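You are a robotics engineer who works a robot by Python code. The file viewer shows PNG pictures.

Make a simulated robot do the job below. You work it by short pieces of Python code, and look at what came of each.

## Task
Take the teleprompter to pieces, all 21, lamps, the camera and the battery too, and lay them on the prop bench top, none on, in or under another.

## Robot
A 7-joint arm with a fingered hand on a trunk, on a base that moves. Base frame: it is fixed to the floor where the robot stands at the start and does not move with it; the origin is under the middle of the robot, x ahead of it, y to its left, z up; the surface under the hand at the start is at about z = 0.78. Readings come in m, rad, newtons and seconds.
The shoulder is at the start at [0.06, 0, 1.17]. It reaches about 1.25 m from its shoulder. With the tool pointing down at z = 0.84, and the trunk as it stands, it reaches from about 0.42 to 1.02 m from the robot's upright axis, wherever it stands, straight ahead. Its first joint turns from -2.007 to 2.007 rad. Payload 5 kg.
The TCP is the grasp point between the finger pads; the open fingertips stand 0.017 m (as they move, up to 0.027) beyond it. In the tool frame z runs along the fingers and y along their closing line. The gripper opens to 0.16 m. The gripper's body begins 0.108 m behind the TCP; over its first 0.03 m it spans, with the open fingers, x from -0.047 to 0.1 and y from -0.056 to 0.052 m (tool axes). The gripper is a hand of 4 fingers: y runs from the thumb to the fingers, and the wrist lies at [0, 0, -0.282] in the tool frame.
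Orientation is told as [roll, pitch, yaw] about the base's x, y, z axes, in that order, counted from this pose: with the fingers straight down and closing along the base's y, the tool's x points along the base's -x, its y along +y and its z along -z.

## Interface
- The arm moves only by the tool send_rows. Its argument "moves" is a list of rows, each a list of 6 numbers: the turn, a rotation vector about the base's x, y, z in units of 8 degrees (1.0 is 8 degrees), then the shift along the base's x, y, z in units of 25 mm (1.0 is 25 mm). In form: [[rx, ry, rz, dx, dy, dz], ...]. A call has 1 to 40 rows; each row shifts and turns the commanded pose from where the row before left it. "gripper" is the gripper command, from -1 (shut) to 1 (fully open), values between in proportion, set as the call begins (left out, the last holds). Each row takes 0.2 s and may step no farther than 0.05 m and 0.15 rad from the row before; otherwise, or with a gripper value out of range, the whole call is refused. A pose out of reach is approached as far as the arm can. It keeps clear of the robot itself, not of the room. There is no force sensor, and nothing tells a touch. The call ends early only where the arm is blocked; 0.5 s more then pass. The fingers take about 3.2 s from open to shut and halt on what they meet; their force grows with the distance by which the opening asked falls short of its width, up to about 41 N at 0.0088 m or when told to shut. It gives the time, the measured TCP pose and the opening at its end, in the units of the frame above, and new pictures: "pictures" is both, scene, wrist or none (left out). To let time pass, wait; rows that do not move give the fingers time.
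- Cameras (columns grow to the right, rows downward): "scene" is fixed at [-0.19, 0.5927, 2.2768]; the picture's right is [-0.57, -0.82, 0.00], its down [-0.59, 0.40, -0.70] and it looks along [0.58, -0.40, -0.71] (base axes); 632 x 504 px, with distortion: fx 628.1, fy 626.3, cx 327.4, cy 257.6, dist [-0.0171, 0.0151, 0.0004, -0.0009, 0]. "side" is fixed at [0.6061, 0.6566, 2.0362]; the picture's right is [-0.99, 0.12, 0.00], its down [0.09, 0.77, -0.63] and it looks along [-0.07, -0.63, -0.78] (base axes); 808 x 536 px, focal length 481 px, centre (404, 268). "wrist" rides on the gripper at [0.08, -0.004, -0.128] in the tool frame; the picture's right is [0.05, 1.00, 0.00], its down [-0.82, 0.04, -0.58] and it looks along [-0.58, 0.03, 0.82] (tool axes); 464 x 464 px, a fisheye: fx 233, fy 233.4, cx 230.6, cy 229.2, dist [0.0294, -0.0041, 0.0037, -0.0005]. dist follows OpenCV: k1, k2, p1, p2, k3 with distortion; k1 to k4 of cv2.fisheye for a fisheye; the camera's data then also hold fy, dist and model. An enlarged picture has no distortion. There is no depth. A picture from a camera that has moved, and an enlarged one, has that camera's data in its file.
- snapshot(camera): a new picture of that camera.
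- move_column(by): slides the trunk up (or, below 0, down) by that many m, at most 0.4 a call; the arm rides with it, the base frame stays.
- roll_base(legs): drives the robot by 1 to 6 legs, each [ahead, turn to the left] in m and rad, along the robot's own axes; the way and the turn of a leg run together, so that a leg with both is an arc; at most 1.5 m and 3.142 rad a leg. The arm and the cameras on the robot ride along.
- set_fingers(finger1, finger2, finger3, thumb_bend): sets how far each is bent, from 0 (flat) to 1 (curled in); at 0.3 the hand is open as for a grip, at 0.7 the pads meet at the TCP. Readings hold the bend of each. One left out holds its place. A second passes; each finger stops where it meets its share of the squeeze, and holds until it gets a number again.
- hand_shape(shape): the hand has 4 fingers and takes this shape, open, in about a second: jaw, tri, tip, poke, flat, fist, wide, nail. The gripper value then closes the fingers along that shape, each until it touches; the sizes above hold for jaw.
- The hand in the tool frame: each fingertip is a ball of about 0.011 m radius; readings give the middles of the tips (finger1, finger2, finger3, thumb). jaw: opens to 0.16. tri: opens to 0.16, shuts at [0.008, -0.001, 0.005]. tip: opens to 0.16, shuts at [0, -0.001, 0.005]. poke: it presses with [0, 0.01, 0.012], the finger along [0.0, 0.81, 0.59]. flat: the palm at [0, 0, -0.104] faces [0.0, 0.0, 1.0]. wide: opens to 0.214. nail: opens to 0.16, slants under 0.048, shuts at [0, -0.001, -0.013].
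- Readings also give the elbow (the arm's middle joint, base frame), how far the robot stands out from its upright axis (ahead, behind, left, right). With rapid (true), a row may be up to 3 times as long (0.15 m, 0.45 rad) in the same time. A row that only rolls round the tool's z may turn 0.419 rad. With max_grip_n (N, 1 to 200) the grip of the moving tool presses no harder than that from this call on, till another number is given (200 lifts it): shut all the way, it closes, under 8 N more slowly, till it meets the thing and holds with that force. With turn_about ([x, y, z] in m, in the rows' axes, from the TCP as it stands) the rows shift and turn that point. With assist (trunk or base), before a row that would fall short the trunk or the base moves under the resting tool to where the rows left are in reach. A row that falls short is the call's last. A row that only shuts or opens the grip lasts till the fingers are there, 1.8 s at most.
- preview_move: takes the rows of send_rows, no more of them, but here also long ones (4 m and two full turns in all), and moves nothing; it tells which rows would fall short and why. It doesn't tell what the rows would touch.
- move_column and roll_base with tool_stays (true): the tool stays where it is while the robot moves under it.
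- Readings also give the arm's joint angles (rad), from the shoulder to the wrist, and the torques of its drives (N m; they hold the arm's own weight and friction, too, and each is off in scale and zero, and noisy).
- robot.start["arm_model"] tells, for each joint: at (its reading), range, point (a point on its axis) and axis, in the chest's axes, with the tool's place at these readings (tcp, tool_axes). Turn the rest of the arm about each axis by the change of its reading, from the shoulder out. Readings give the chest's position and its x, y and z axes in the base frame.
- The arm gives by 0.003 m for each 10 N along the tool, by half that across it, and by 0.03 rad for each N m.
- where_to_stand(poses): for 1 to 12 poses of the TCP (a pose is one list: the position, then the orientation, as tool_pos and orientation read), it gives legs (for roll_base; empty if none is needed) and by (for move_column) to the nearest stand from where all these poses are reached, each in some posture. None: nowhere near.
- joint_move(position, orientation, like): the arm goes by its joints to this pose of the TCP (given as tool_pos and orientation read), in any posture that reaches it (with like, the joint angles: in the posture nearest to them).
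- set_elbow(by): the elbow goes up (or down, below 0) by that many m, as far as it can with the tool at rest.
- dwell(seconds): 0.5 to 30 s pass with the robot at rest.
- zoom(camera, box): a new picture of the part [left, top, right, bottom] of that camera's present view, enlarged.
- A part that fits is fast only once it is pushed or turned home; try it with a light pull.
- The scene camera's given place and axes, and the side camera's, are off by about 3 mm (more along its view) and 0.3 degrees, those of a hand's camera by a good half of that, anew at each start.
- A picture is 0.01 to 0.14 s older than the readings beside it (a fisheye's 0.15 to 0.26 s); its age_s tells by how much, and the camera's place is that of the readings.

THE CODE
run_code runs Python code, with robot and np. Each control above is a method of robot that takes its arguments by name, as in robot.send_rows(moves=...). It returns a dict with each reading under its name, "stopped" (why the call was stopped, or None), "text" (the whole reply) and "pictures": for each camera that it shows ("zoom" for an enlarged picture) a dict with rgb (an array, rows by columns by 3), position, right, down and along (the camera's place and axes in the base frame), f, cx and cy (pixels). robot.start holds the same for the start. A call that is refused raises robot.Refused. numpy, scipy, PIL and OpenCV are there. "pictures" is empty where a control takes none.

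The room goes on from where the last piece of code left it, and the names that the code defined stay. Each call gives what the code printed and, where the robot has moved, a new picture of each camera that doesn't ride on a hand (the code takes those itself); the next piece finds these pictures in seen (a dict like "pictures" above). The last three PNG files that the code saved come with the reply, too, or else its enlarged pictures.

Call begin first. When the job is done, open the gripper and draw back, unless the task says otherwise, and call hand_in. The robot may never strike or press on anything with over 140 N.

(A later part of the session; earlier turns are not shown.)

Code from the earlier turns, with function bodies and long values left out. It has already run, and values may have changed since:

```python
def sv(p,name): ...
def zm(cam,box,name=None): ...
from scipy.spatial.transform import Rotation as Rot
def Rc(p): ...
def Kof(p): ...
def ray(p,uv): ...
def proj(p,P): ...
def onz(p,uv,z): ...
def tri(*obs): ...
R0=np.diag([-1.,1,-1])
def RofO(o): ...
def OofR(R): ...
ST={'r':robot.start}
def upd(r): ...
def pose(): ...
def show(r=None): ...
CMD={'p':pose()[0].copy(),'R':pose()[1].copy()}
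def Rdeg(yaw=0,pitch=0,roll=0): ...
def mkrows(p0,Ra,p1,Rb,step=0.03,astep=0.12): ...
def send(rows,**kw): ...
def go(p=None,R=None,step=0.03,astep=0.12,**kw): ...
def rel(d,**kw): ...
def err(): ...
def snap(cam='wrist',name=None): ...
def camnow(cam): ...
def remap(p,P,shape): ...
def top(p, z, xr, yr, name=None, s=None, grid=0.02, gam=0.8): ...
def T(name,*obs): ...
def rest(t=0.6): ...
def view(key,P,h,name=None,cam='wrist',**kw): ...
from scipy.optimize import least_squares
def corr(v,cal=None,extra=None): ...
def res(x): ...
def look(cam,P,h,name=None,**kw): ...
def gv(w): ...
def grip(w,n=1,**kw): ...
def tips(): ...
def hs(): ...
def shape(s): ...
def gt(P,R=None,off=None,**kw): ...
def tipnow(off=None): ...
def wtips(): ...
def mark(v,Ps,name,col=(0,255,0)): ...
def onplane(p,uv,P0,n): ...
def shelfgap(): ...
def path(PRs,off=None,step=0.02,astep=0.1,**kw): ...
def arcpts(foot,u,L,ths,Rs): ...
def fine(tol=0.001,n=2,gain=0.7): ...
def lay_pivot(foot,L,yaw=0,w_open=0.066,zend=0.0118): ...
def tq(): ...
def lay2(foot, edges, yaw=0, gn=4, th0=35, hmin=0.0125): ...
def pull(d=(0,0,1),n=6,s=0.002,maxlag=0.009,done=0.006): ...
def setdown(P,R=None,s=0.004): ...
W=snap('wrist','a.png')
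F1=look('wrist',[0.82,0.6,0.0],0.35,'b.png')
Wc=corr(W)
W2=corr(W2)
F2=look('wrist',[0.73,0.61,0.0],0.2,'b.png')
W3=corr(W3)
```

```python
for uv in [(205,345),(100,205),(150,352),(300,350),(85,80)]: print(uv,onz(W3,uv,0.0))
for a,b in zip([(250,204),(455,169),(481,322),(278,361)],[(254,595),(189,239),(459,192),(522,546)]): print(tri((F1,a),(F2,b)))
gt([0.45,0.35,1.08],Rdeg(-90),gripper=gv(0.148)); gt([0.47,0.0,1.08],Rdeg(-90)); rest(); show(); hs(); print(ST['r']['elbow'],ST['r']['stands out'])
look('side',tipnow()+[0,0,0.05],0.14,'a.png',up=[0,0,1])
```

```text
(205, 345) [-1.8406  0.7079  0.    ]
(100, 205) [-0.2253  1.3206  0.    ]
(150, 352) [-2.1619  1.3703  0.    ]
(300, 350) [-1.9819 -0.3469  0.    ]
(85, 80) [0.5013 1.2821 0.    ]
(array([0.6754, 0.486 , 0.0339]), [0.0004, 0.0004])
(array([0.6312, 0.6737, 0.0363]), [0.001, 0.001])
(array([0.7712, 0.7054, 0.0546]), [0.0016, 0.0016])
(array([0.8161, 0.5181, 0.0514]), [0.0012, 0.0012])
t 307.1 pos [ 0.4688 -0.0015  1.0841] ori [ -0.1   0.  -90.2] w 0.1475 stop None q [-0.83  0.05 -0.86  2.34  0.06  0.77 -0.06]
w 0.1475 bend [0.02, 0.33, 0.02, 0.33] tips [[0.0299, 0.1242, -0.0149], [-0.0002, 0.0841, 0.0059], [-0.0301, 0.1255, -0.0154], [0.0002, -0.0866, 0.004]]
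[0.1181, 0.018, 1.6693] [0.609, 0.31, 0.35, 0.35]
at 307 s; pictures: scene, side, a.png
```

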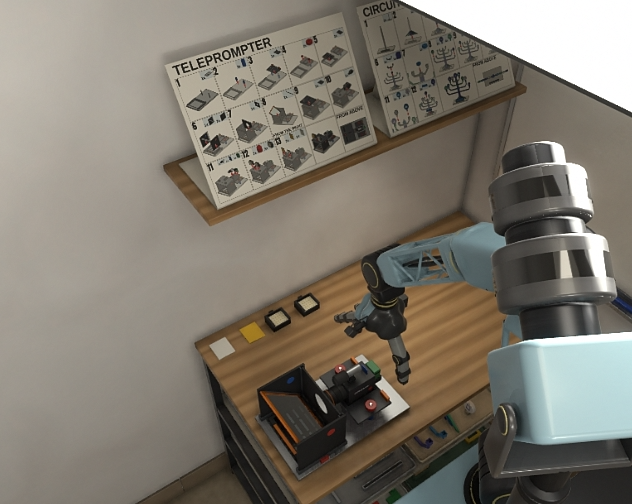

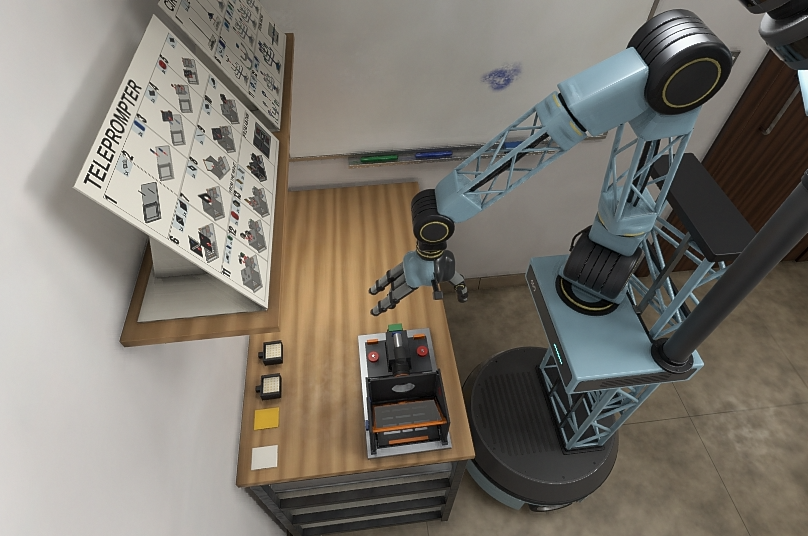

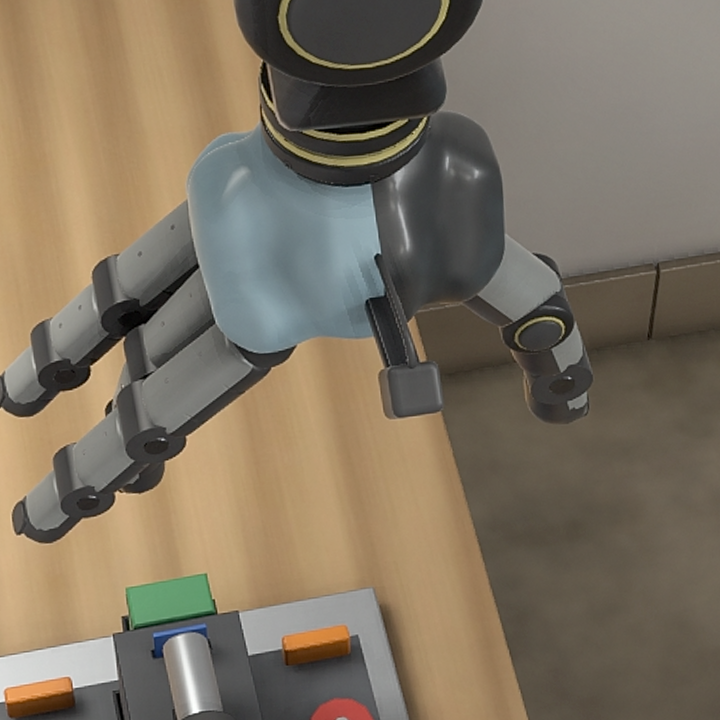

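```python
def sync(): CMD['p'],CMD['R']=pose()
def base(): return np.array(ST['r']['robot x, y, heading'])
r=upd(robot.roll_base(legs=[[-0.25,0]])); print(r['stopped'],base())
r=upd(robot.move_column(by=-0.08)); print(r['stopped'])
r=upd(robot.roll_base(legs=[[0,1.10],[0.70,0],[0,-1.10]])); print(r['stopped'],base()); rest(); sync(); show(); print(ST['r']['text'])
```

```text
None [-0.2489  0.0022 -0.009 ]
None
None [ 0.1148  0.593  -0.059 ]
t 320.7 pos [0.5823 0.5654 1.0032] ori [ -0.1   0.1 -93.6] w 0.1475 stop None q [-0.83  0.05 -0.86  2.34  0.06  0.77 -0.06]
clock: 320.7
tool_pos: [0.5823, 0.5654, 1.0032]
orientation: [-0.001, 0.001, -1.633]
gripper_width: 0.1475
shape: tip
bend: [0.02, 0.33, 0.02, 0.33]
fingertips: [[0.0299, 0.1242, -0.0149], [-0.0002, 0.0842, 0.0071], [-0.0301, 0.1255, -0.0154], [0.0002, -0.0866, 0.004]]
joint angles: [-0.831, 0.049, -0.855, 2.344, 0.056, 0.766, -0.058]
joint torques: [0.91, -13.09, -1.23, -13.77, -0.06, -0.46, 0.02]
elbow: [0.2345, 0.6037, 1.5913]
trunk travel left (down, up): [-0.445, 0.545]
robot x, y, heading: [0.1148, 0.593, -0.059]
stands out: [0.609, 0.31, 0.35, 0.35]
chest position: [0.1126, 0.5933, 1.0901]
chest axes: [[0.9984, -0.0571, 0.0], [0.0571, 0.9984, -0.0001], [0.0, 0.0001, 1.0]]
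at 321 s; pictures: scene, side
```

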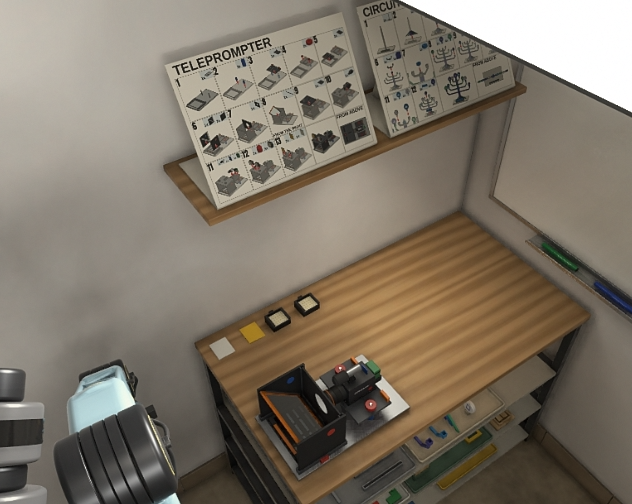

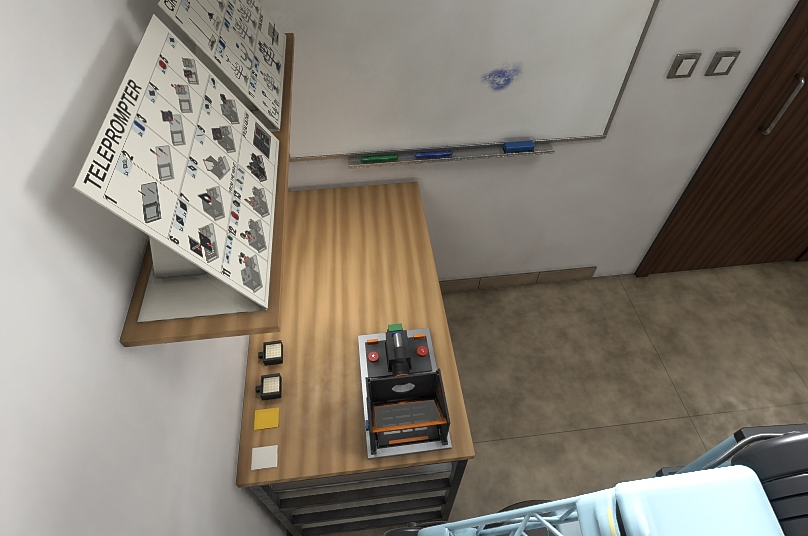

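```python
gt([0.66,0.65,0.95],Rdeg(-77)); print(ST['r']['elbow'])
r=upd(robot.move_column(by=-0.4)); rest(); sync(); show(); print(ST['r']['elbow'])
gt([0.70,0.65,0.35],Rdeg(-77)); print(ST['r']['elbow'])
gt([0.72,0.60,0.22],Rdeg(-77)); rest(); show(); print(ST['r']['elbow'])
R1=look('wrist',[0.723,0.596,0.04],0.15,'a.png')
gt([0.70,0.90,0.10],Rdeg(-77)); rest(); show(); print(ST['r']['elbow'])
R2=look('wrist',[0.723,0.62,0.04],0.13,'b.png')
```

```text
[0.3295, 0.6909, 1.5561]
t 323.4 pos [0.6596 0.6501 0.9463] ori [  0.2   0.  -77.1] w 0.1475 stop None q [-0.78  0.31 -0.68  2.21  0.3   0.71 -0.39]
[0.3281, 0.693, 1.5502]
[0.6718, 0.637, 1.0977]
t 329.9 pos [0.7207 0.6005 0.2228] ori [ -0.2  -0.1 -76.9] w 0.1475 stop None q [-0.1   1.72 -0.03  1.38  0.61  0.05 -0.78]
[0.66, 0.6096, 0.9617]
t 334.1 pos [0.7107 0.7809 0.1483] ori [ -0.2   0.1 -77. ] w 0.1475 stop None q [-0.37  1.91  0.04  1.08 -0.21  0.16  0.28]
[0.6064, 0.7319, 0.8784]
at 334 s; pictures: scene, side, a.png, b.png
```

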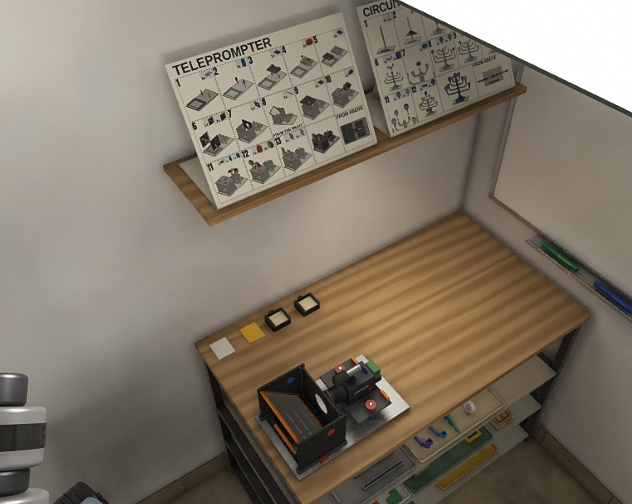

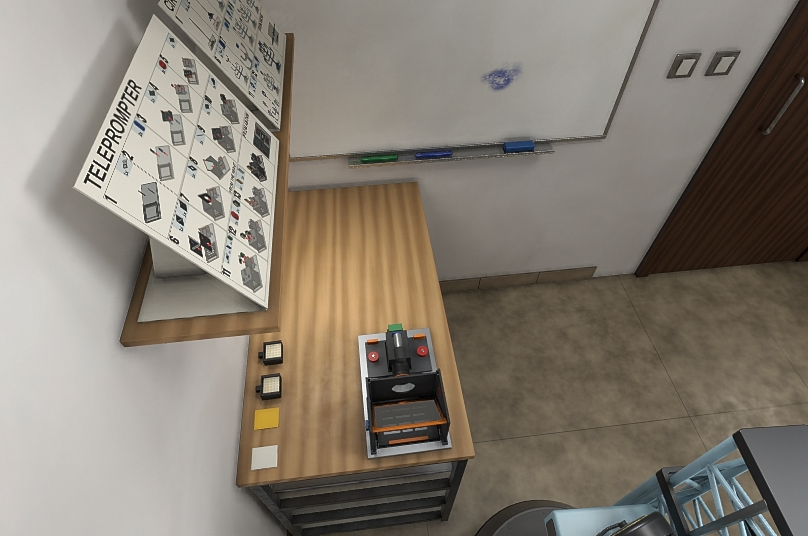

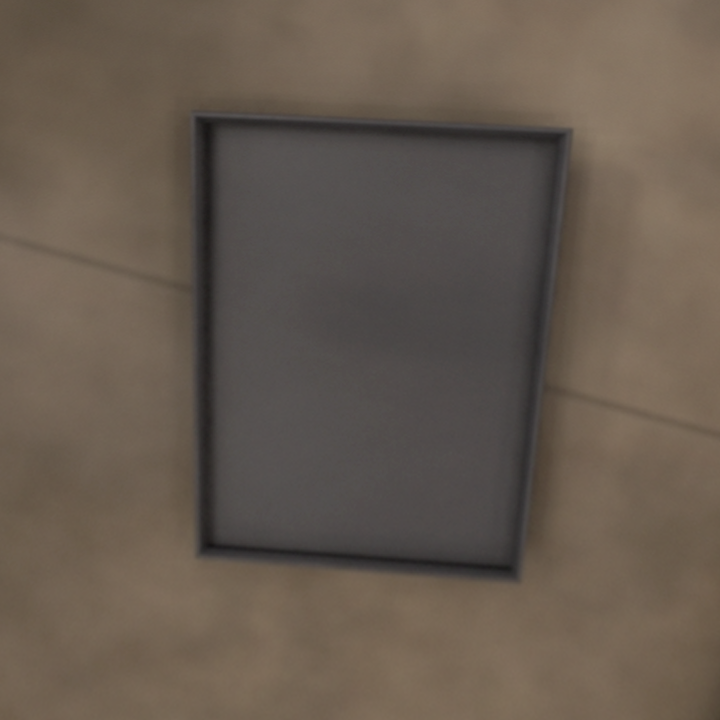

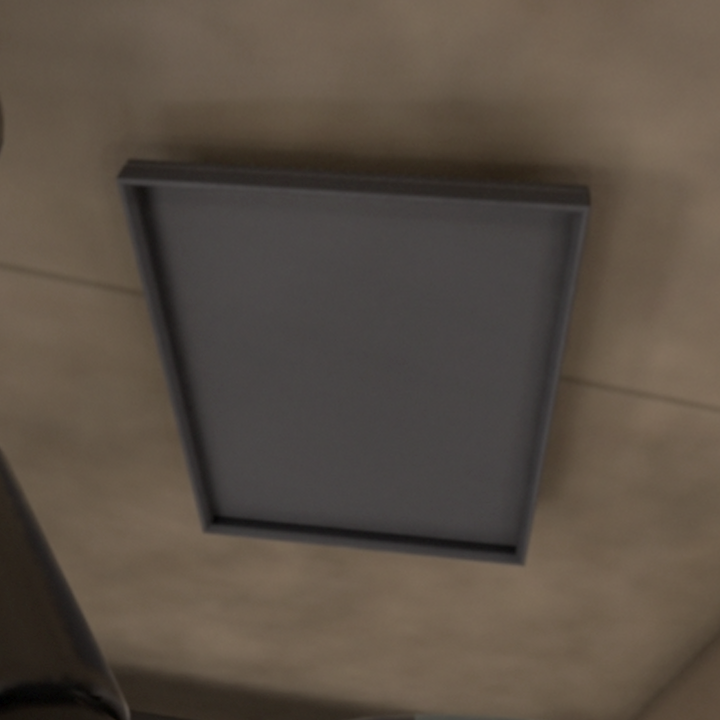

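```python
print(r['text']); print('----'); print(ST['r']['text']); sync()
for a,b in zip([(192,112),(572,129),(521,582),(196,557)],[(117,179),(591,208),(526,565),(203,533)]): print(tri((R1,a),(R2,b)))
```

```text
clock: 322.8
tool_pos: [0.6596, 0.65, 0.9465]
orientation: [0.004, 0.0, -1.345]
gripper_width: 0.1475
shape: tip
bend: [0.02, 0.33, 0.02, 0.33]
fingertips: [[0.0299, 0.1242, -0.0149], [-0.0002, 0.0842, 0.0071], [-0.0301, 0.1255, -0.0154], [0.0002, -0.0866, 0.004]]
joint angles: [-0.78, 0.309, -0.681, 2.208, 0.298, 0.71, -0.389]
joint torques: [1.08, -23.29, -3.27, -12.25, 0.01, -0.5, 0.03]
elbow: [0.3281, 0.693, 1.5502]
out of reach, approached as far as the arm can: row 1 (row 1: the arm would meet the robot's body; short by 0.391 m and 0.0 rad)
trunk travel left (down, up): [-0.437, 0.553]
robot x, y, heading: [0.1148, 0.593, -0.059]
stands out: [0.688, 0.31, 0.35, 0.35]
chest position: [0.1131, 0.5929, 1.0843]
chest axes: [[0.9984, -0.057, 0.0], [0.057, 0.9984, 0.0], [0.0, 0.0, 1.0]]
----
clock: 334.1
tool_pos: [0.7107, 0.7809, 0.1483]
orientation: [-0.004, 0.001, -1.344]
gripper_width: 0.1475
shape: tip
bend: [0.02, 0.33, 0.01, 0.33]
fingertips: [[0.0299, 0.1242, -0.0149], [-0.0002, 0.0842, 0.0071], [-0.0301, 0.1255, -0.0154], [0.0002, -0.0866, 0.004]]
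joint angles: [-0.372, 1.906, 0.037, 1.079, -0.206, 0.162, 0.279]
joint torques: [1.0, -44.03, 0.46, -5.38, -0.08, -0.55, -0.02]
elbow: [0.6064, 0.7319, 0.8784]
trunk travel left (down, up): [-0.437, 0.553]
robot x, y, heading: [0.1148, 0.593, -0.059]
stands out: [0.731, 0.31, 0.35, 0.35]
chest position: [0.1127, 0.5938, 1.0827]
chest axes: [[0.9984, -0.057, -0.0001], [0.057, 0.9984, -0.0002], [0.0001, 0.0002, 1.0]]
(array([0.6308, 0.6723, 0.0284]), [0.0002, 0.0002])
(array([0.775 , 0.7062, 0.039 ]), [0.0003, 0.0003])
(array([0.8203, 0.5143, 0.037 ]), [0.0004, 0.0004])
(array([0.675 , 0.4809, 0.0278]), [0.0004, 0.0004])
at 334 s; pictures: none, as the robot has not moved
```

```python
def send(rows,**kw):
    r=None
    for i in range(0,len(rows),40):
        r=upd(robot.send_rows(moves=[[float(x) for x in row] for row in rows[i:i+40]],**kw))
        bad=[l for l in r['text'].split('\n') if 'out of reach' in l or 'short' in l]
        if r['stopped'] or bad:
            sync(); raise RuntimeError('STOPPED %s %s'%(r['stopped'],bad))
    return r
gt([0.72,0.62,0.55],Rdeg(-77))
r=upd(robot.move_column(by=-0.33)); rest(); sync(); show(); print([l for l in r['text'].split('\n') if 'reach' in l],ST['r']['elbow'],ST['r']['chest position'])
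RA,RB,RC,RD=[np.array(a) for a in[(0.6308,0.6723,0.0284),(0.775,0.7062,0.039),(0.8203,0.5143,0.037),(0.675,0.4809,0.0278)]]
u=(RA+RB-RC-RD); u[2]=0; u/=np.linalg.norm(u); yawF=np.degrees(np.arctan2(u[1],u[0]))-180; print(u,yawF)
Pg=(RC+RD)/2+0.014*u-[0,0,0.0055]
def Rl(yaw,pitch=0,roll=0): return Rot.from_euler('xyz',[roll,pitch,yaw],degrees=True).as_matrix()@R0
grip(0.16)
gt(Pg+[0,0,0.04],Rl(yawF,0,4.3)); fine(); print(wtips(),ST['r']['elbow'])
v=look('wrist',Pg,0.11); mark(v,[RC,RD,*wtips()[[1,3]],*(wtips()[[1,3]]-[0,0,0.04])],'a.png')
```

```text
t 342.8 pos [0.7229 0.6202 0.2256] ori [  0.1   0.1 -77.1] w 0.1475 stop None q [-0.07  1.05  0.04  1.98 -0.31  0.12  0.12]
[] [0.6284, 0.6004, 0.9613] [0.1128, 0.5921, 0.7505]
[-0.2274  0.9738  0.    ] -76.85699975618388
[[0.8575 0.5686 0.0954]
 [0.8339 0.5333 0.0724]
 [0.8723 0.5105 0.0962]
 [0.6548 0.4909 0.06  ]] [0.6641, 0.511, 0.811]
at 347 s; pictures: scene, side, a.png
```

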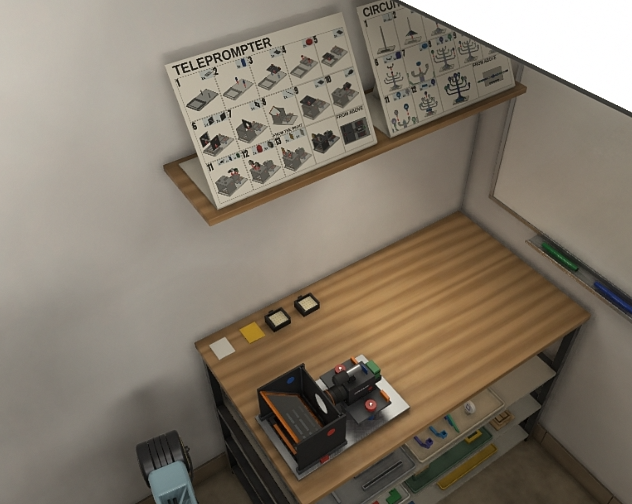

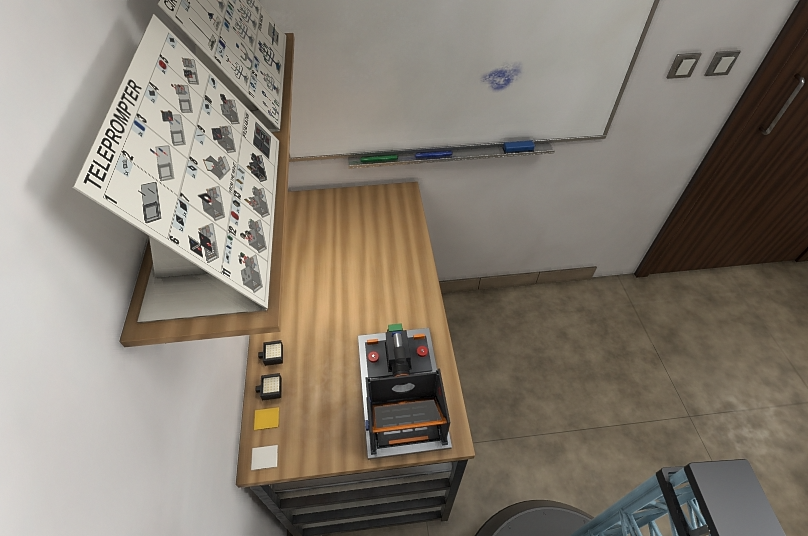

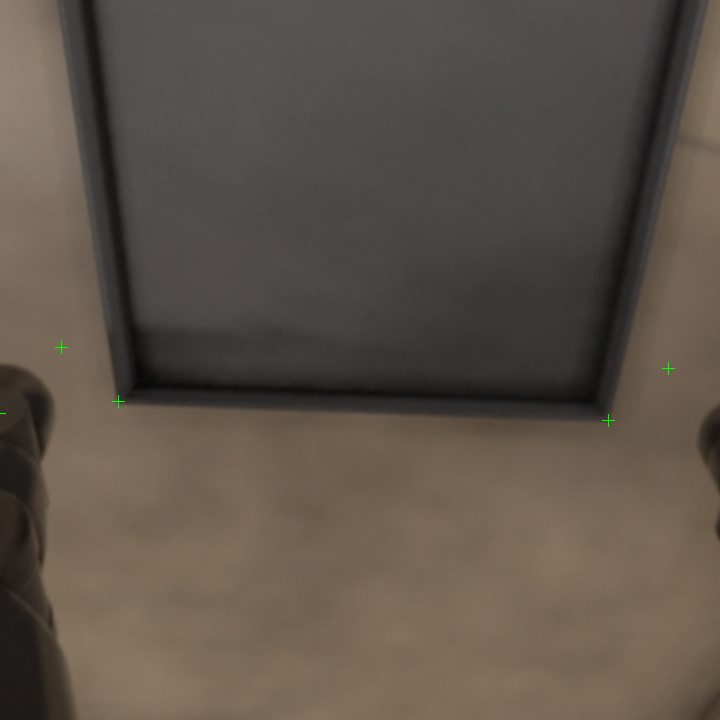

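```python
gt(Pg,step=0.008); fine(); print(wtips()[[1,3]])
send([[0]*6],gripper=-1,max_grip_n=12); rest(1.0); hs(); print(wtips()[[1,3]])
look('wrist',Pg,0.11,'a.png')
footF=(RA+RB)/2; footF[2]=0
LF=0.182
def PF(al):  # al: elevation of the plate, 0 = upside down, 180 = right side up
    c,s=np.cos(np.radians(al)),np.sin(np.radians(al))
    if al<=90: return footF+u*(-LF*c+0.006*s)+[0,0,LF*s+0.006*c]
    return footF+u*(0.012-LF*c-0.006*s)+[0,0,LF*s-0.006*c]
print(PF(10),Pg)
path([(Pg+[0,0,0.005],Rl(yawF,0,4.3)),(PF(14),Rl(yawF,0,2.5)),(PF(20),Rl(yawF,0,0.7)),(PF(25),Rl(yawF,0,0.7)),(PF(30),Rl(yawF,0,0.7))],step=0.005); rest(); hs(); print(tipnow(),PF(30))
look('wrist',tipnow(),0.11,'b.png'); snap('wrist','c.png')
```

```text
[[0.8361 0.533  0.033 ]
 [0.657  0.4908 0.0206]]
w 0.1487 bend [0.22, 0.34, 0.25, 0.33] tips [[0.031, 0.1003, 0.0028], [0.0001, 0.081, 0.0084], [-0.0299, 0.0965, 0.003], [0.0, -0.0855, 0.005]]
[[0.8265 0.53   0.0297]
 [0.6646 0.4923 0.02  ]]
[0.7434 0.5157 0.0375] [0.7445 0.5112 0.0269]
w 0.1487 bend [0.23, 0.34, 0.28, 0.33] tips [[0.031, 0.1003, 0.0028], [0.0001, 0.081, 0.0084], [-0.0296, 0.0937, 0.0035], [-0.0004, -0.0856, 0.0049]]
[0.741  0.5383 0.0964] [0.7381 0.5387 0.0962]
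at 358 s; pictures: scene, side, a.png, b.png, c.png
```

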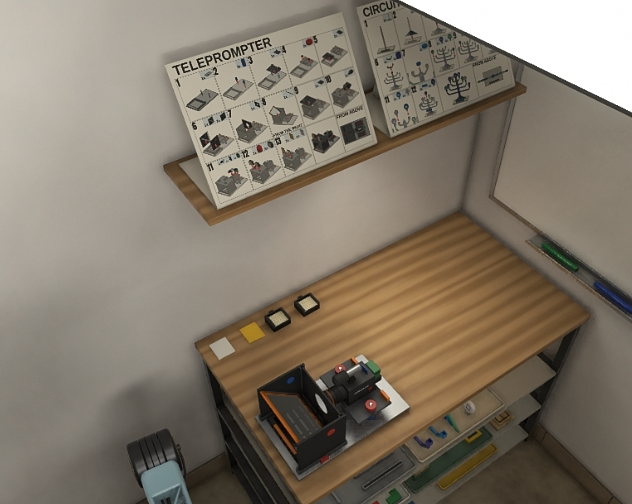

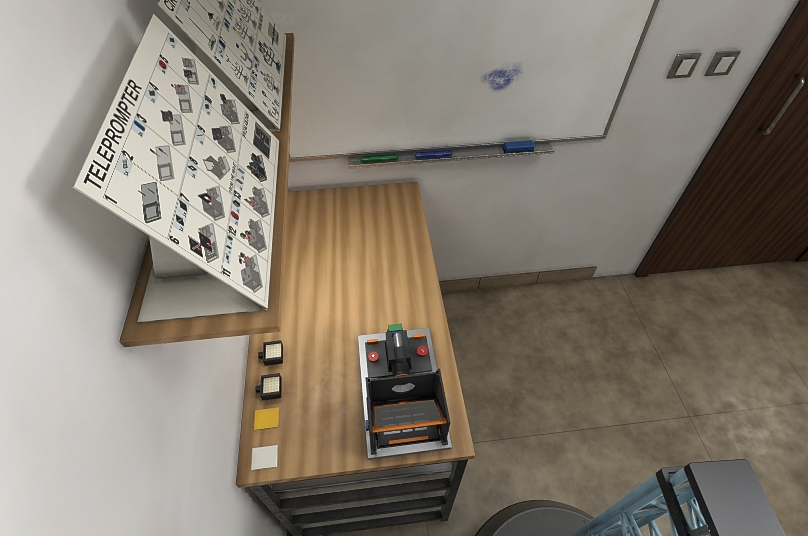

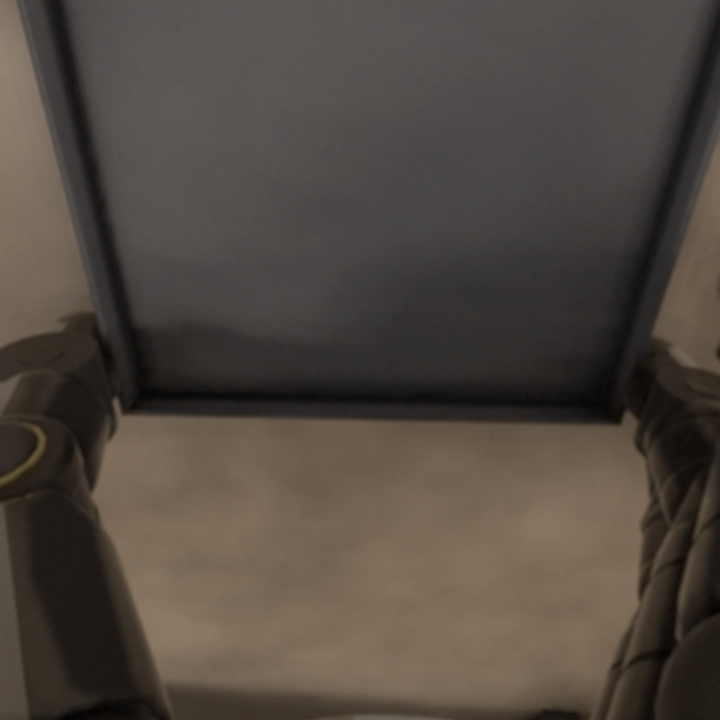

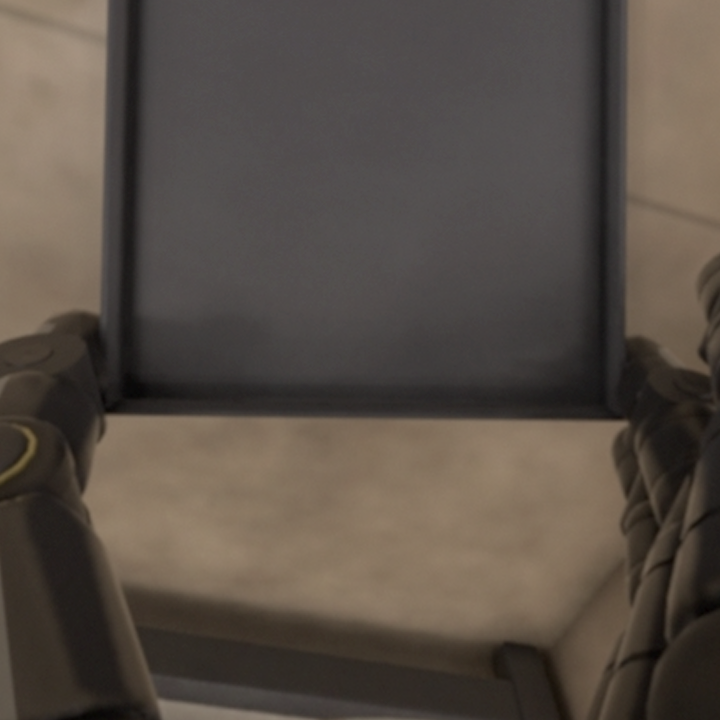

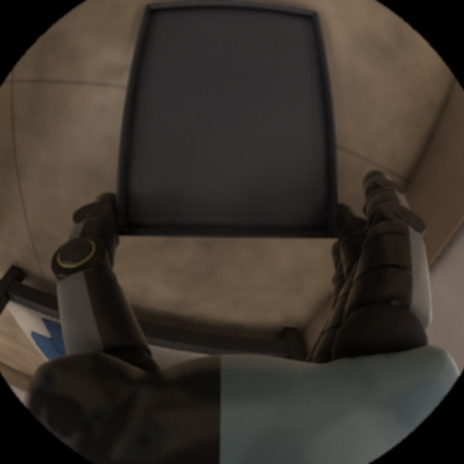

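```python
def wsnap(name=None):
    w=snap('wrist',name); w['cam']='wrist'; w['tool']=pose(); return corr(w)
def fitrect(v,uvs,a,b,guess):
    # corners in order: (0,0),(a,0),(a,b),(0,b)
    M=np.array([[0,0,0],[a,0,0],[a,b,0],[0,b,0.]]); g=np.array(guess); ex=g[1]-g[0]; ex/=np.linalg.norm(ex); ey=g[3]-g[0]; ey-=ex*(ey@ex); ey/=np.linalg.norm(ey)
    x0=np.r_[Rot.from_matrix(np.stack([ex,ey,np.cross(ex,ey)],1)).as_rotvec(),g[0]]
    f=lambda x:(proj(v,Rot.from_rotvec(x[:3]).apply(M)+x[3:])-np.array(uvs)).ravel()
    s=least_squares(f,x0); return Rot.from_rotvec(s.x[:3]).apply(M)+s.x[3:],np.abs(s.fun).max()
w=wsnap(); print(fitrect(w,[(146,3),(320,11),(338,237),(119,234)],0.148,0.196,[RA,RB,RC+[0,0.03,0.07],RD+[0,0.03,0.07]]))
path([(PF(a),Rl(yawF,0,0.7)) for a in np.linspace(30,80,21)[1:]],step=0.01); rest(); hs(); print(tipnow(),PF(80),tq())
v=look('wrist',tipnow()-[0,0,0.03],0.13,'b.png'); w=wsnap('c.png')
```

```text
(array([[0.6295, 0.6772, 0.0126],
       [0.7731, 0.7131, 0.0115],
       [0.8146, 0.5499, 0.1119],
       [0.671 , 0.5141, 0.1129]]), np.float64(1.165281501084678))
w 0.147 bend [0.23, 0.34, 0.28, 0.33] tips [[0.031, 0.1003, 0.0028], [0.0002, 0.0817, 0.0072], [-0.0296, 0.0937, 0.0035], [-0.0005, -0.0847, 0.0043]]
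[0.7133 0.6647 0.1809] [0.7087 0.6642 0.1803] [  1.15 -44.16   0.26  -4.44  -0.06  -0.51   0.02]
at 363 s; pictures: scene, side, b.png, c.png
```

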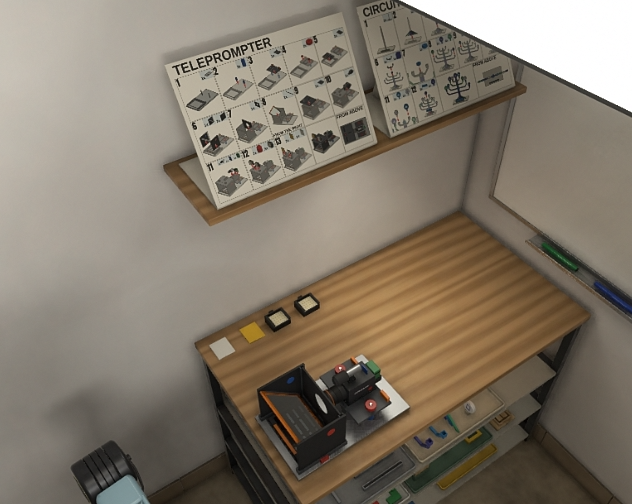

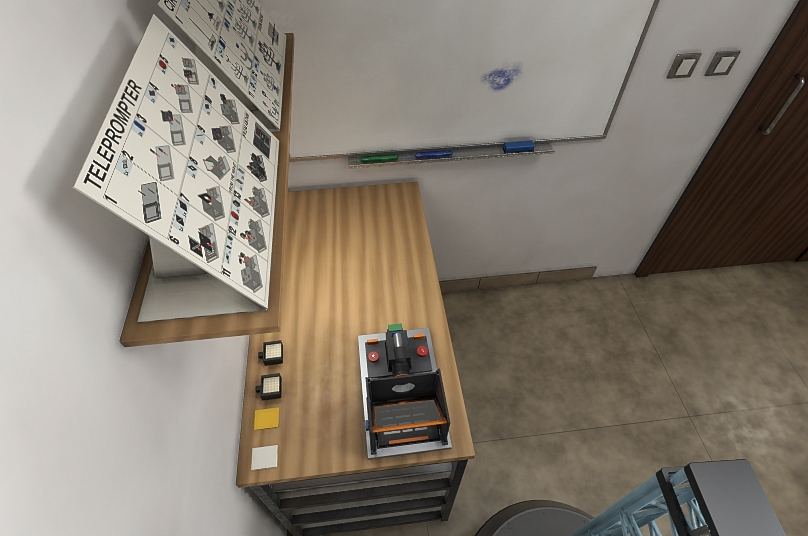

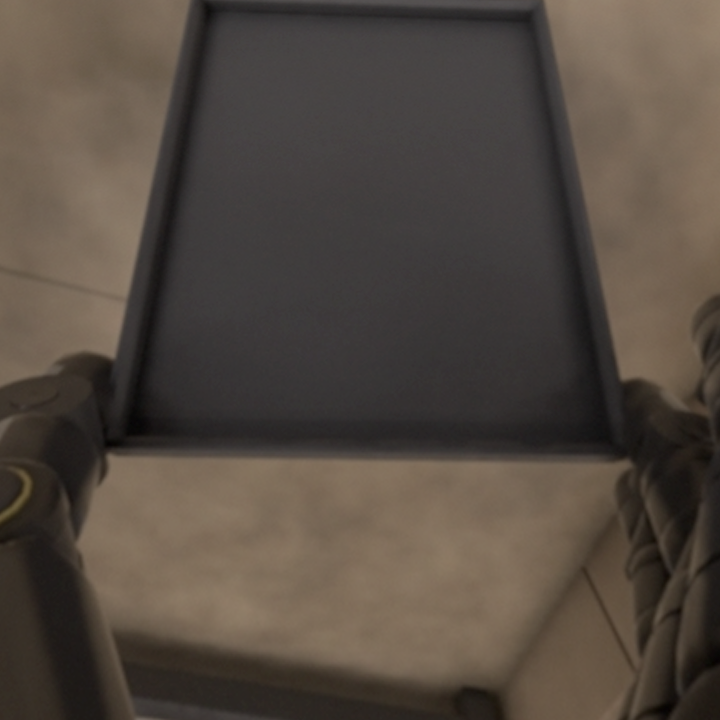

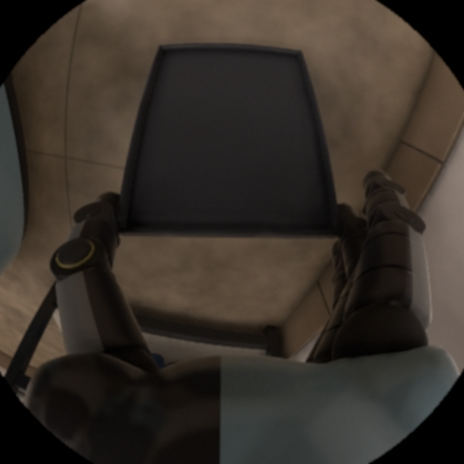

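```python
def roofstate(w,uvs):
    p=tipnow(); g=[footF+np.array([-0.072,-0.017,0.0]),footF+np.array([0.072,0.017,0.0]),p+[0.072,0.017,0.01],p+[-0.072,-0.017,0.01]]
    C,e=fitrect(w,uvs,0.148,0.196,g); d=(C[2]+C[3]-C[0]-C[1])/2; print(C,e,'elev',np.degrees(np.arctan2(d[2],-d@u)),'pinch',p); return C
C=roofstate(w,[(158,44),(302,50),(338,233),(119,229)])
```

```text
[[0.6097 0.7713 0.0521]
 [0.7534 0.8065 0.0496]
 [0.7874 0.678  0.1937]
 [0.6436 0.6428 0.1961]] 1.4292636263033955 elev 47.317150475907454 pinch [0.7133 0.6647 0.1809]
at 363 s; pictures: none, as the robot has not moved
```

```python
P=tipnow(); P[2]=0.197
gt(P,step=0.01); gt(P,Rl(yawF,-30,0.7),astep=0.06); gt(P,Rl(yawF,-62,0.7),astep=0.06); rest(); show(); hs(); print(ST['r']['elbow'])
w=wsnap('c.png')
```

```text
t 371.4 pos [0.7154 0.6681 0.2   ] ori [  0.9 -61.7 -77.1] w 0.147 stop None q [-0.47  1.42  0.19  1.66 -1.36  1.28  1.55]
w 0.147 bend [0.23, 0.34, 0.28, 0.33] tips [[0.031, 0.1003, 0.0028], [0.0002, 0.0817, 0.0072], [-0.0296, 0.0937, 0.0035], [-0.0005, -0.0847, 0.0043]]
[0.6248, 0.8005, 0.784]
at 371 s; pictures: scene, side, c.png
```

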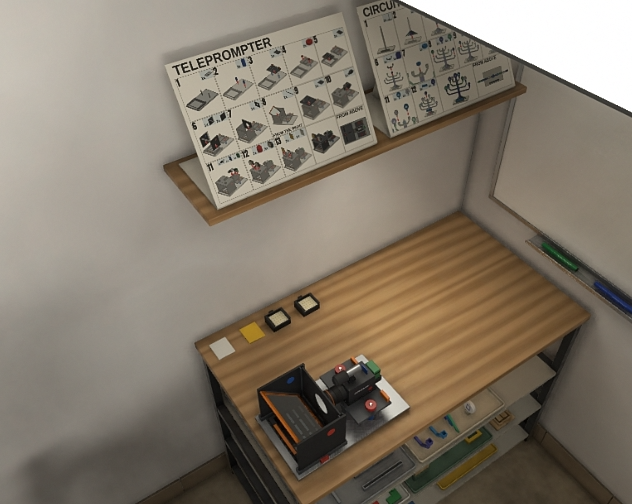

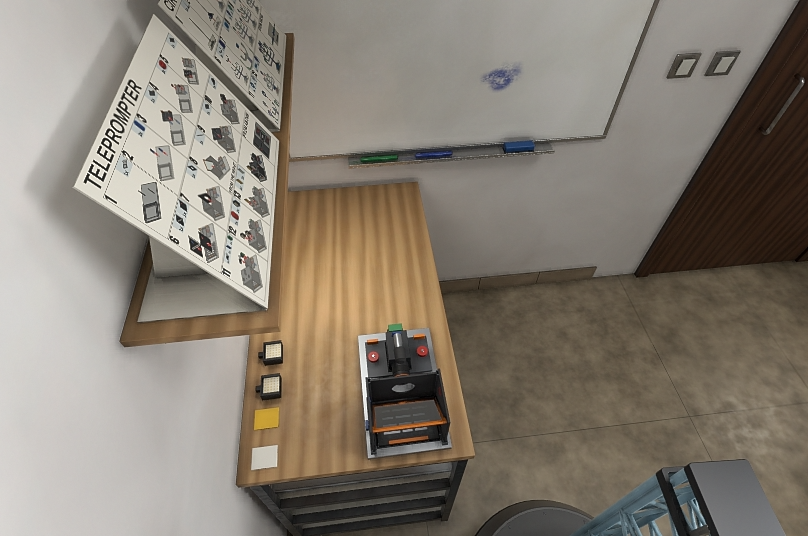

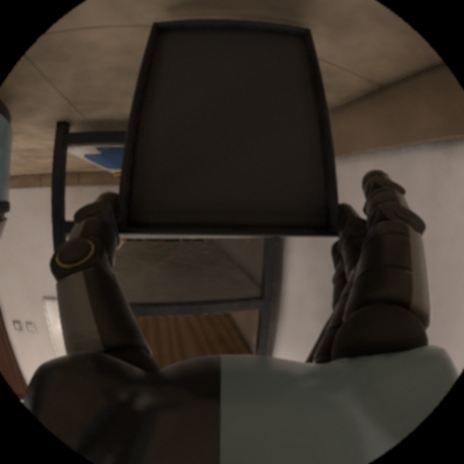

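```python
C=roofstate(w,[(153,23),(310,29),(338,232),(119,229)])
```

```text
[[0.6464 0.6214 0.0179]
 [0.7906 0.6544 0.0152]
 [0.7858 0.6918 0.2075]
 [0.6415 0.6587 0.2103]] 1.3143174679325398 elev 101.02818827690587 pinch [0.7155 0.6636 0.1976]
at 371 s; pictures: none, as the robot has not moved
```

```python
sync(); P=tipnow(); Ft=(C[0]+C[1])/2; d=P-Ft; rr=np.hypot(d@u,d[2]); a0=np.degrees(np.arctan2(d[2],d@u)); Fp=P-u*(d@u); Fp[2]=0; print(rr,a0,Fp)
def PA(a,r=None): r=r or rr-0.001; return Fp+u*r*np.cos(np.radians(a))+[0,0,r*np.sin(np.radians(a))]
gt(PA(a0,rr),Rl(yawF,-62,0.7),step=0.004)
send([[0]*6],max_grip_n=8)
al=np.linspace(a0,45,16)[1:]
path([(PA(a),Rl(yawF,np.interp(a,[45,62,a0],[-35,-62,-62]),0.7)) for a in al],step=0.01,astep=0.06); rest(); hs(); print(tipnow(),PA(45))
w=wsnap('c.png')
```

```text
0.1828978738277191 81.9187621762461 [0.7213 0.6386 0.    ]
w 0.1394 bend [0.23, 0.42, 0.28, 0.34] tips [[0.031, 0.1003, 0.0028], [0.0004, 0.0658, 0.0102], [-0.0296, 0.0937, 0.0035], [0.0001, -0.0746, 0.0074]]
[0.6916 0.7651 0.1291] [0.6921 0.7638 0.1286]
at 380 s; pictures: scene, side, c.png
```

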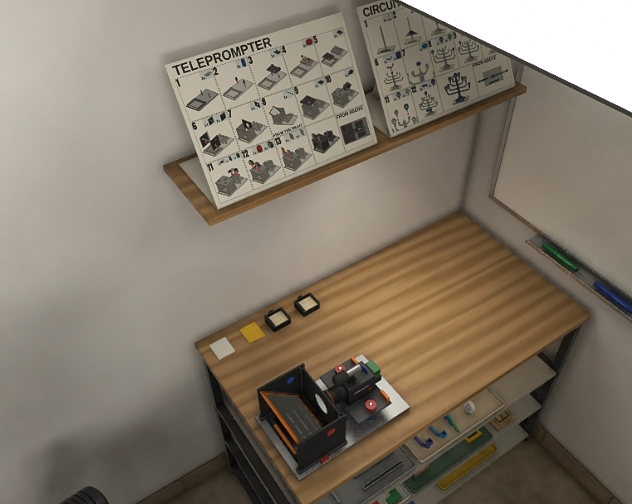

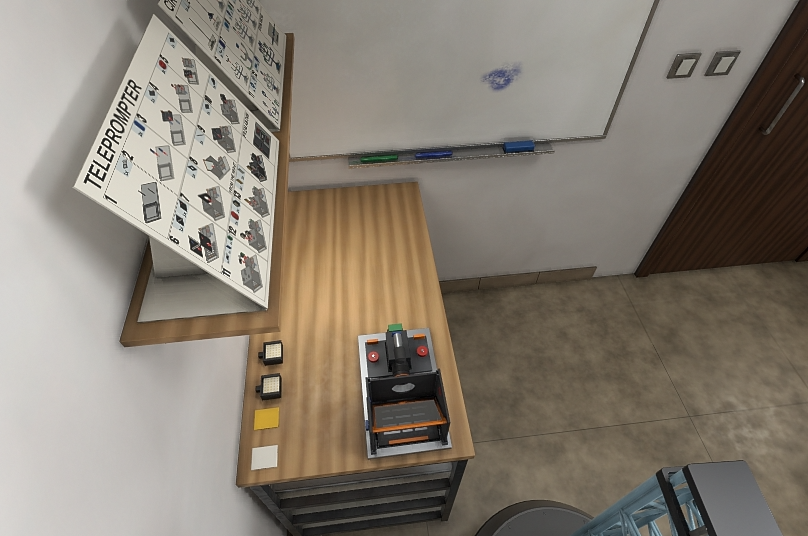

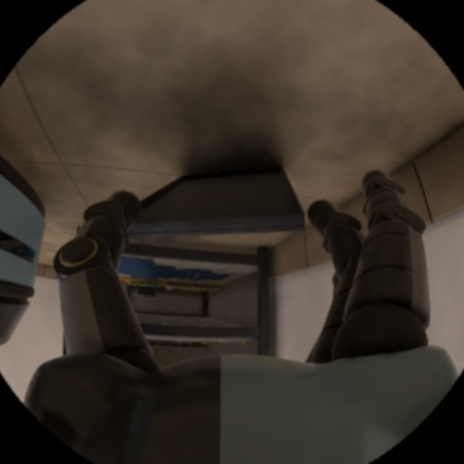

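```python
grip(0.16); rest(1.0); hs(); w=wsnap('a.png')
rel([0,0,0.06]); gt([0.69,0.74,0.2],Rl(yawF)); rest(); R3=look('wrist',[0.70,0.73,0.01],0.14,'b.png')
```

```text
w 0.16 bend [0.05, 0.3, 0.02, 0.3] tips [[0.0294, 0.1185, -0.0105], [-0.0006, 0.0901, 0.0073], [-0.0302, 0.1244, -0.015], [-0.0002, -0.0935, 0.0045]]
at 386 s; pictures: scene, side, a.png, b.png
```

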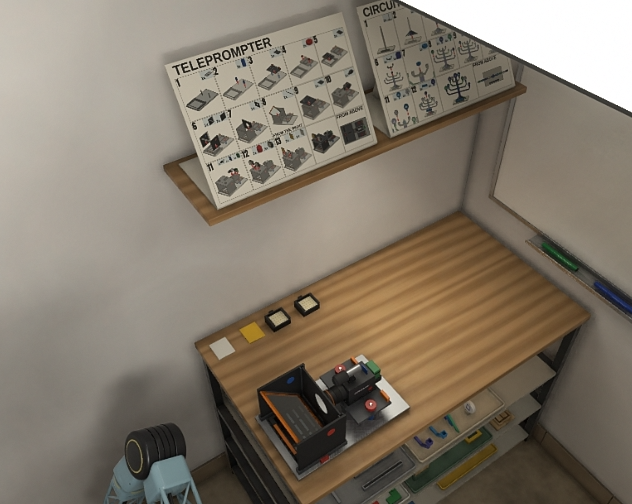

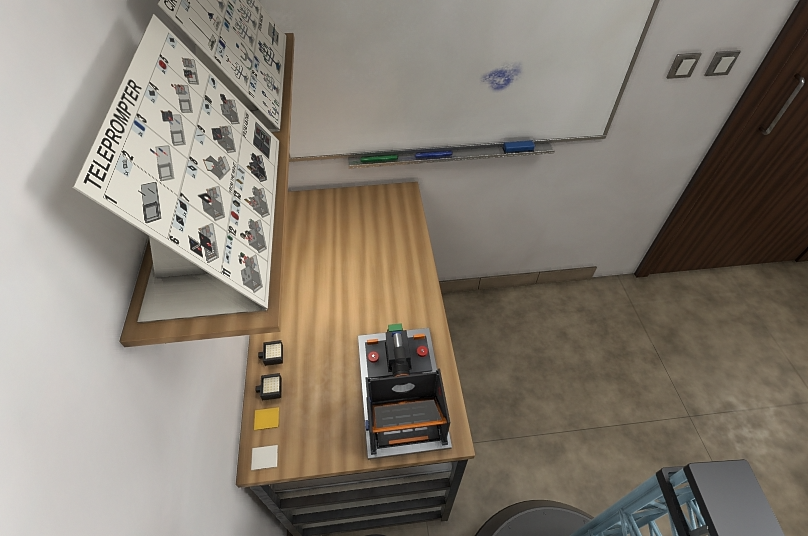

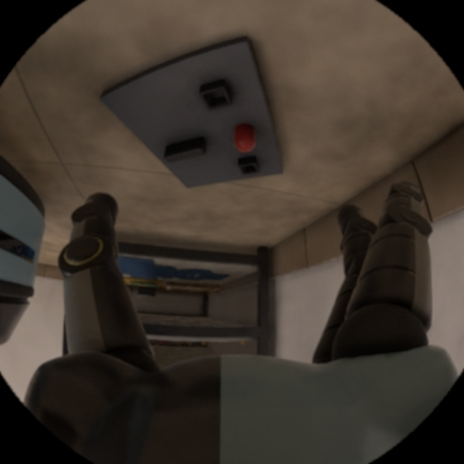

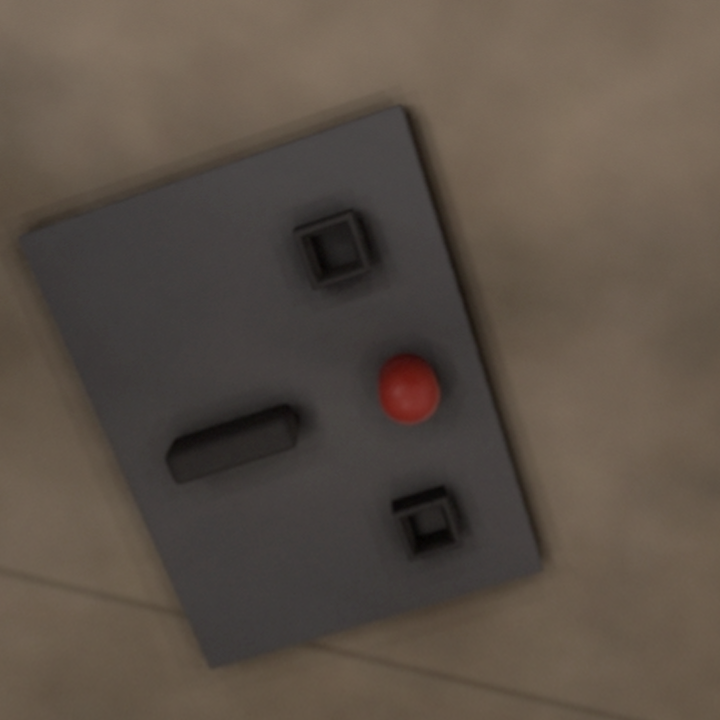

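```python
uvs=[(213,668),(19,240),(402,104),(542,570)]
g=[onz(R3,a,0.011) for a in uvs]; print(np.array(g)); C,e=fitrect(R3,uvs,0.196,0.148,g); print(C,e)
ex=(C[1]+C[2]-C[0]-C[3]); ex/=np.linalg.norm(ex); ey=(C[2]+C[3]-C[0]-C[1]); ey/=np.linalg.norm(ey); print(ex,ey)
shape('tri'); 
for ww in [0.04,0.011]:
    grip(ww); grip(ww); rest(0.5); hs()
grip(0.04)
```

```text
[[0.6759 0.5827 0.011 ]
 [0.5657 0.7421 0.011 ]
 [0.6876 0.8266 0.011 ]
 [0.7965 0.6647 0.011 ]]
[[0.6758 0.5806 0.0082]
 [0.5653 0.7425 0.0109]
 [0.6876 0.8259 0.0113]
 [0.798  0.664  0.0086]] 1.9103959273696773
[-0.5634  0.8261  0.0136] [0.8261 0.5634 0.0029]
w 0.0406 bend [0.6, 0.6, 0.01, 0.6] tips [[0.0302, 0.0316, 0.0054], [-0.0001, 0.03, 0.0065], [-0.0296, 0.1256, -0.0151], [0.0007, -0.0328, 0.0043]]
w 0.0107 bend [0.68, 0.68, 0.01, 0.67] tips [[0.0306, 0.0162, 0.0057], [0.0004, 0.0167, 0.0059], [-0.0303, 0.1233, -0.0144], [0.0007, -0.0185, 0.0039]]
at 394 s; pictures: scene, side
```

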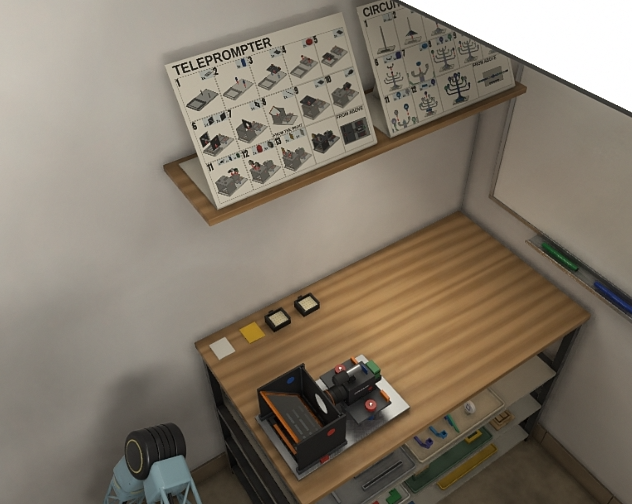

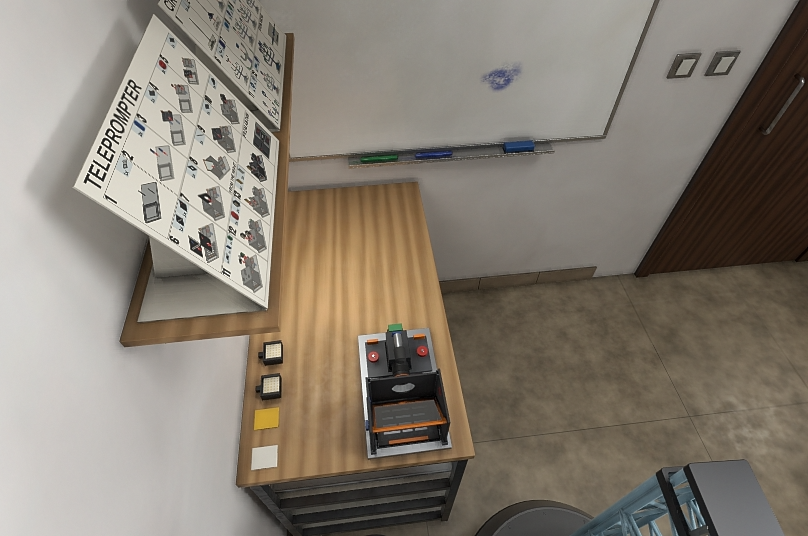

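```python
H=np.mean([onz(R3,a,0.028) for a in [(166,459),(292,423),(297,445),(176,484)]],0); print(H)
yawH=np.degrees(np.arctan2(ey[1],ex[1]))-180; print(yawH)
shape('jaw'); grip(0.04); grip(0.04)
gt([H[0],H[1],0.12],Rl(yawH)); gt([H[0],H[1],0.055],step=0.015); fine(); show(); print(tipnow())
v=look('wrist',H,0.06); R4=v
mark(v,[H+a*0.025*ey+b*0.0055*ex for a in(-1,1) for b in (-1,1)],'a.png')
```

```text
[0.6613 0.6886 0.028 ]
-145.7022824816752
t 405.4 pos [0.661  0.6877 0.0601] ori [  -0.2    0.1 -145.8] w 0.041 stop None q [ 0.24  1.49  0.5   1.87 -1.93  0.53  2.7 ]
[0.6604 0.6885 0.0551]
at 405 s; pictures: scene, side, a.png
```

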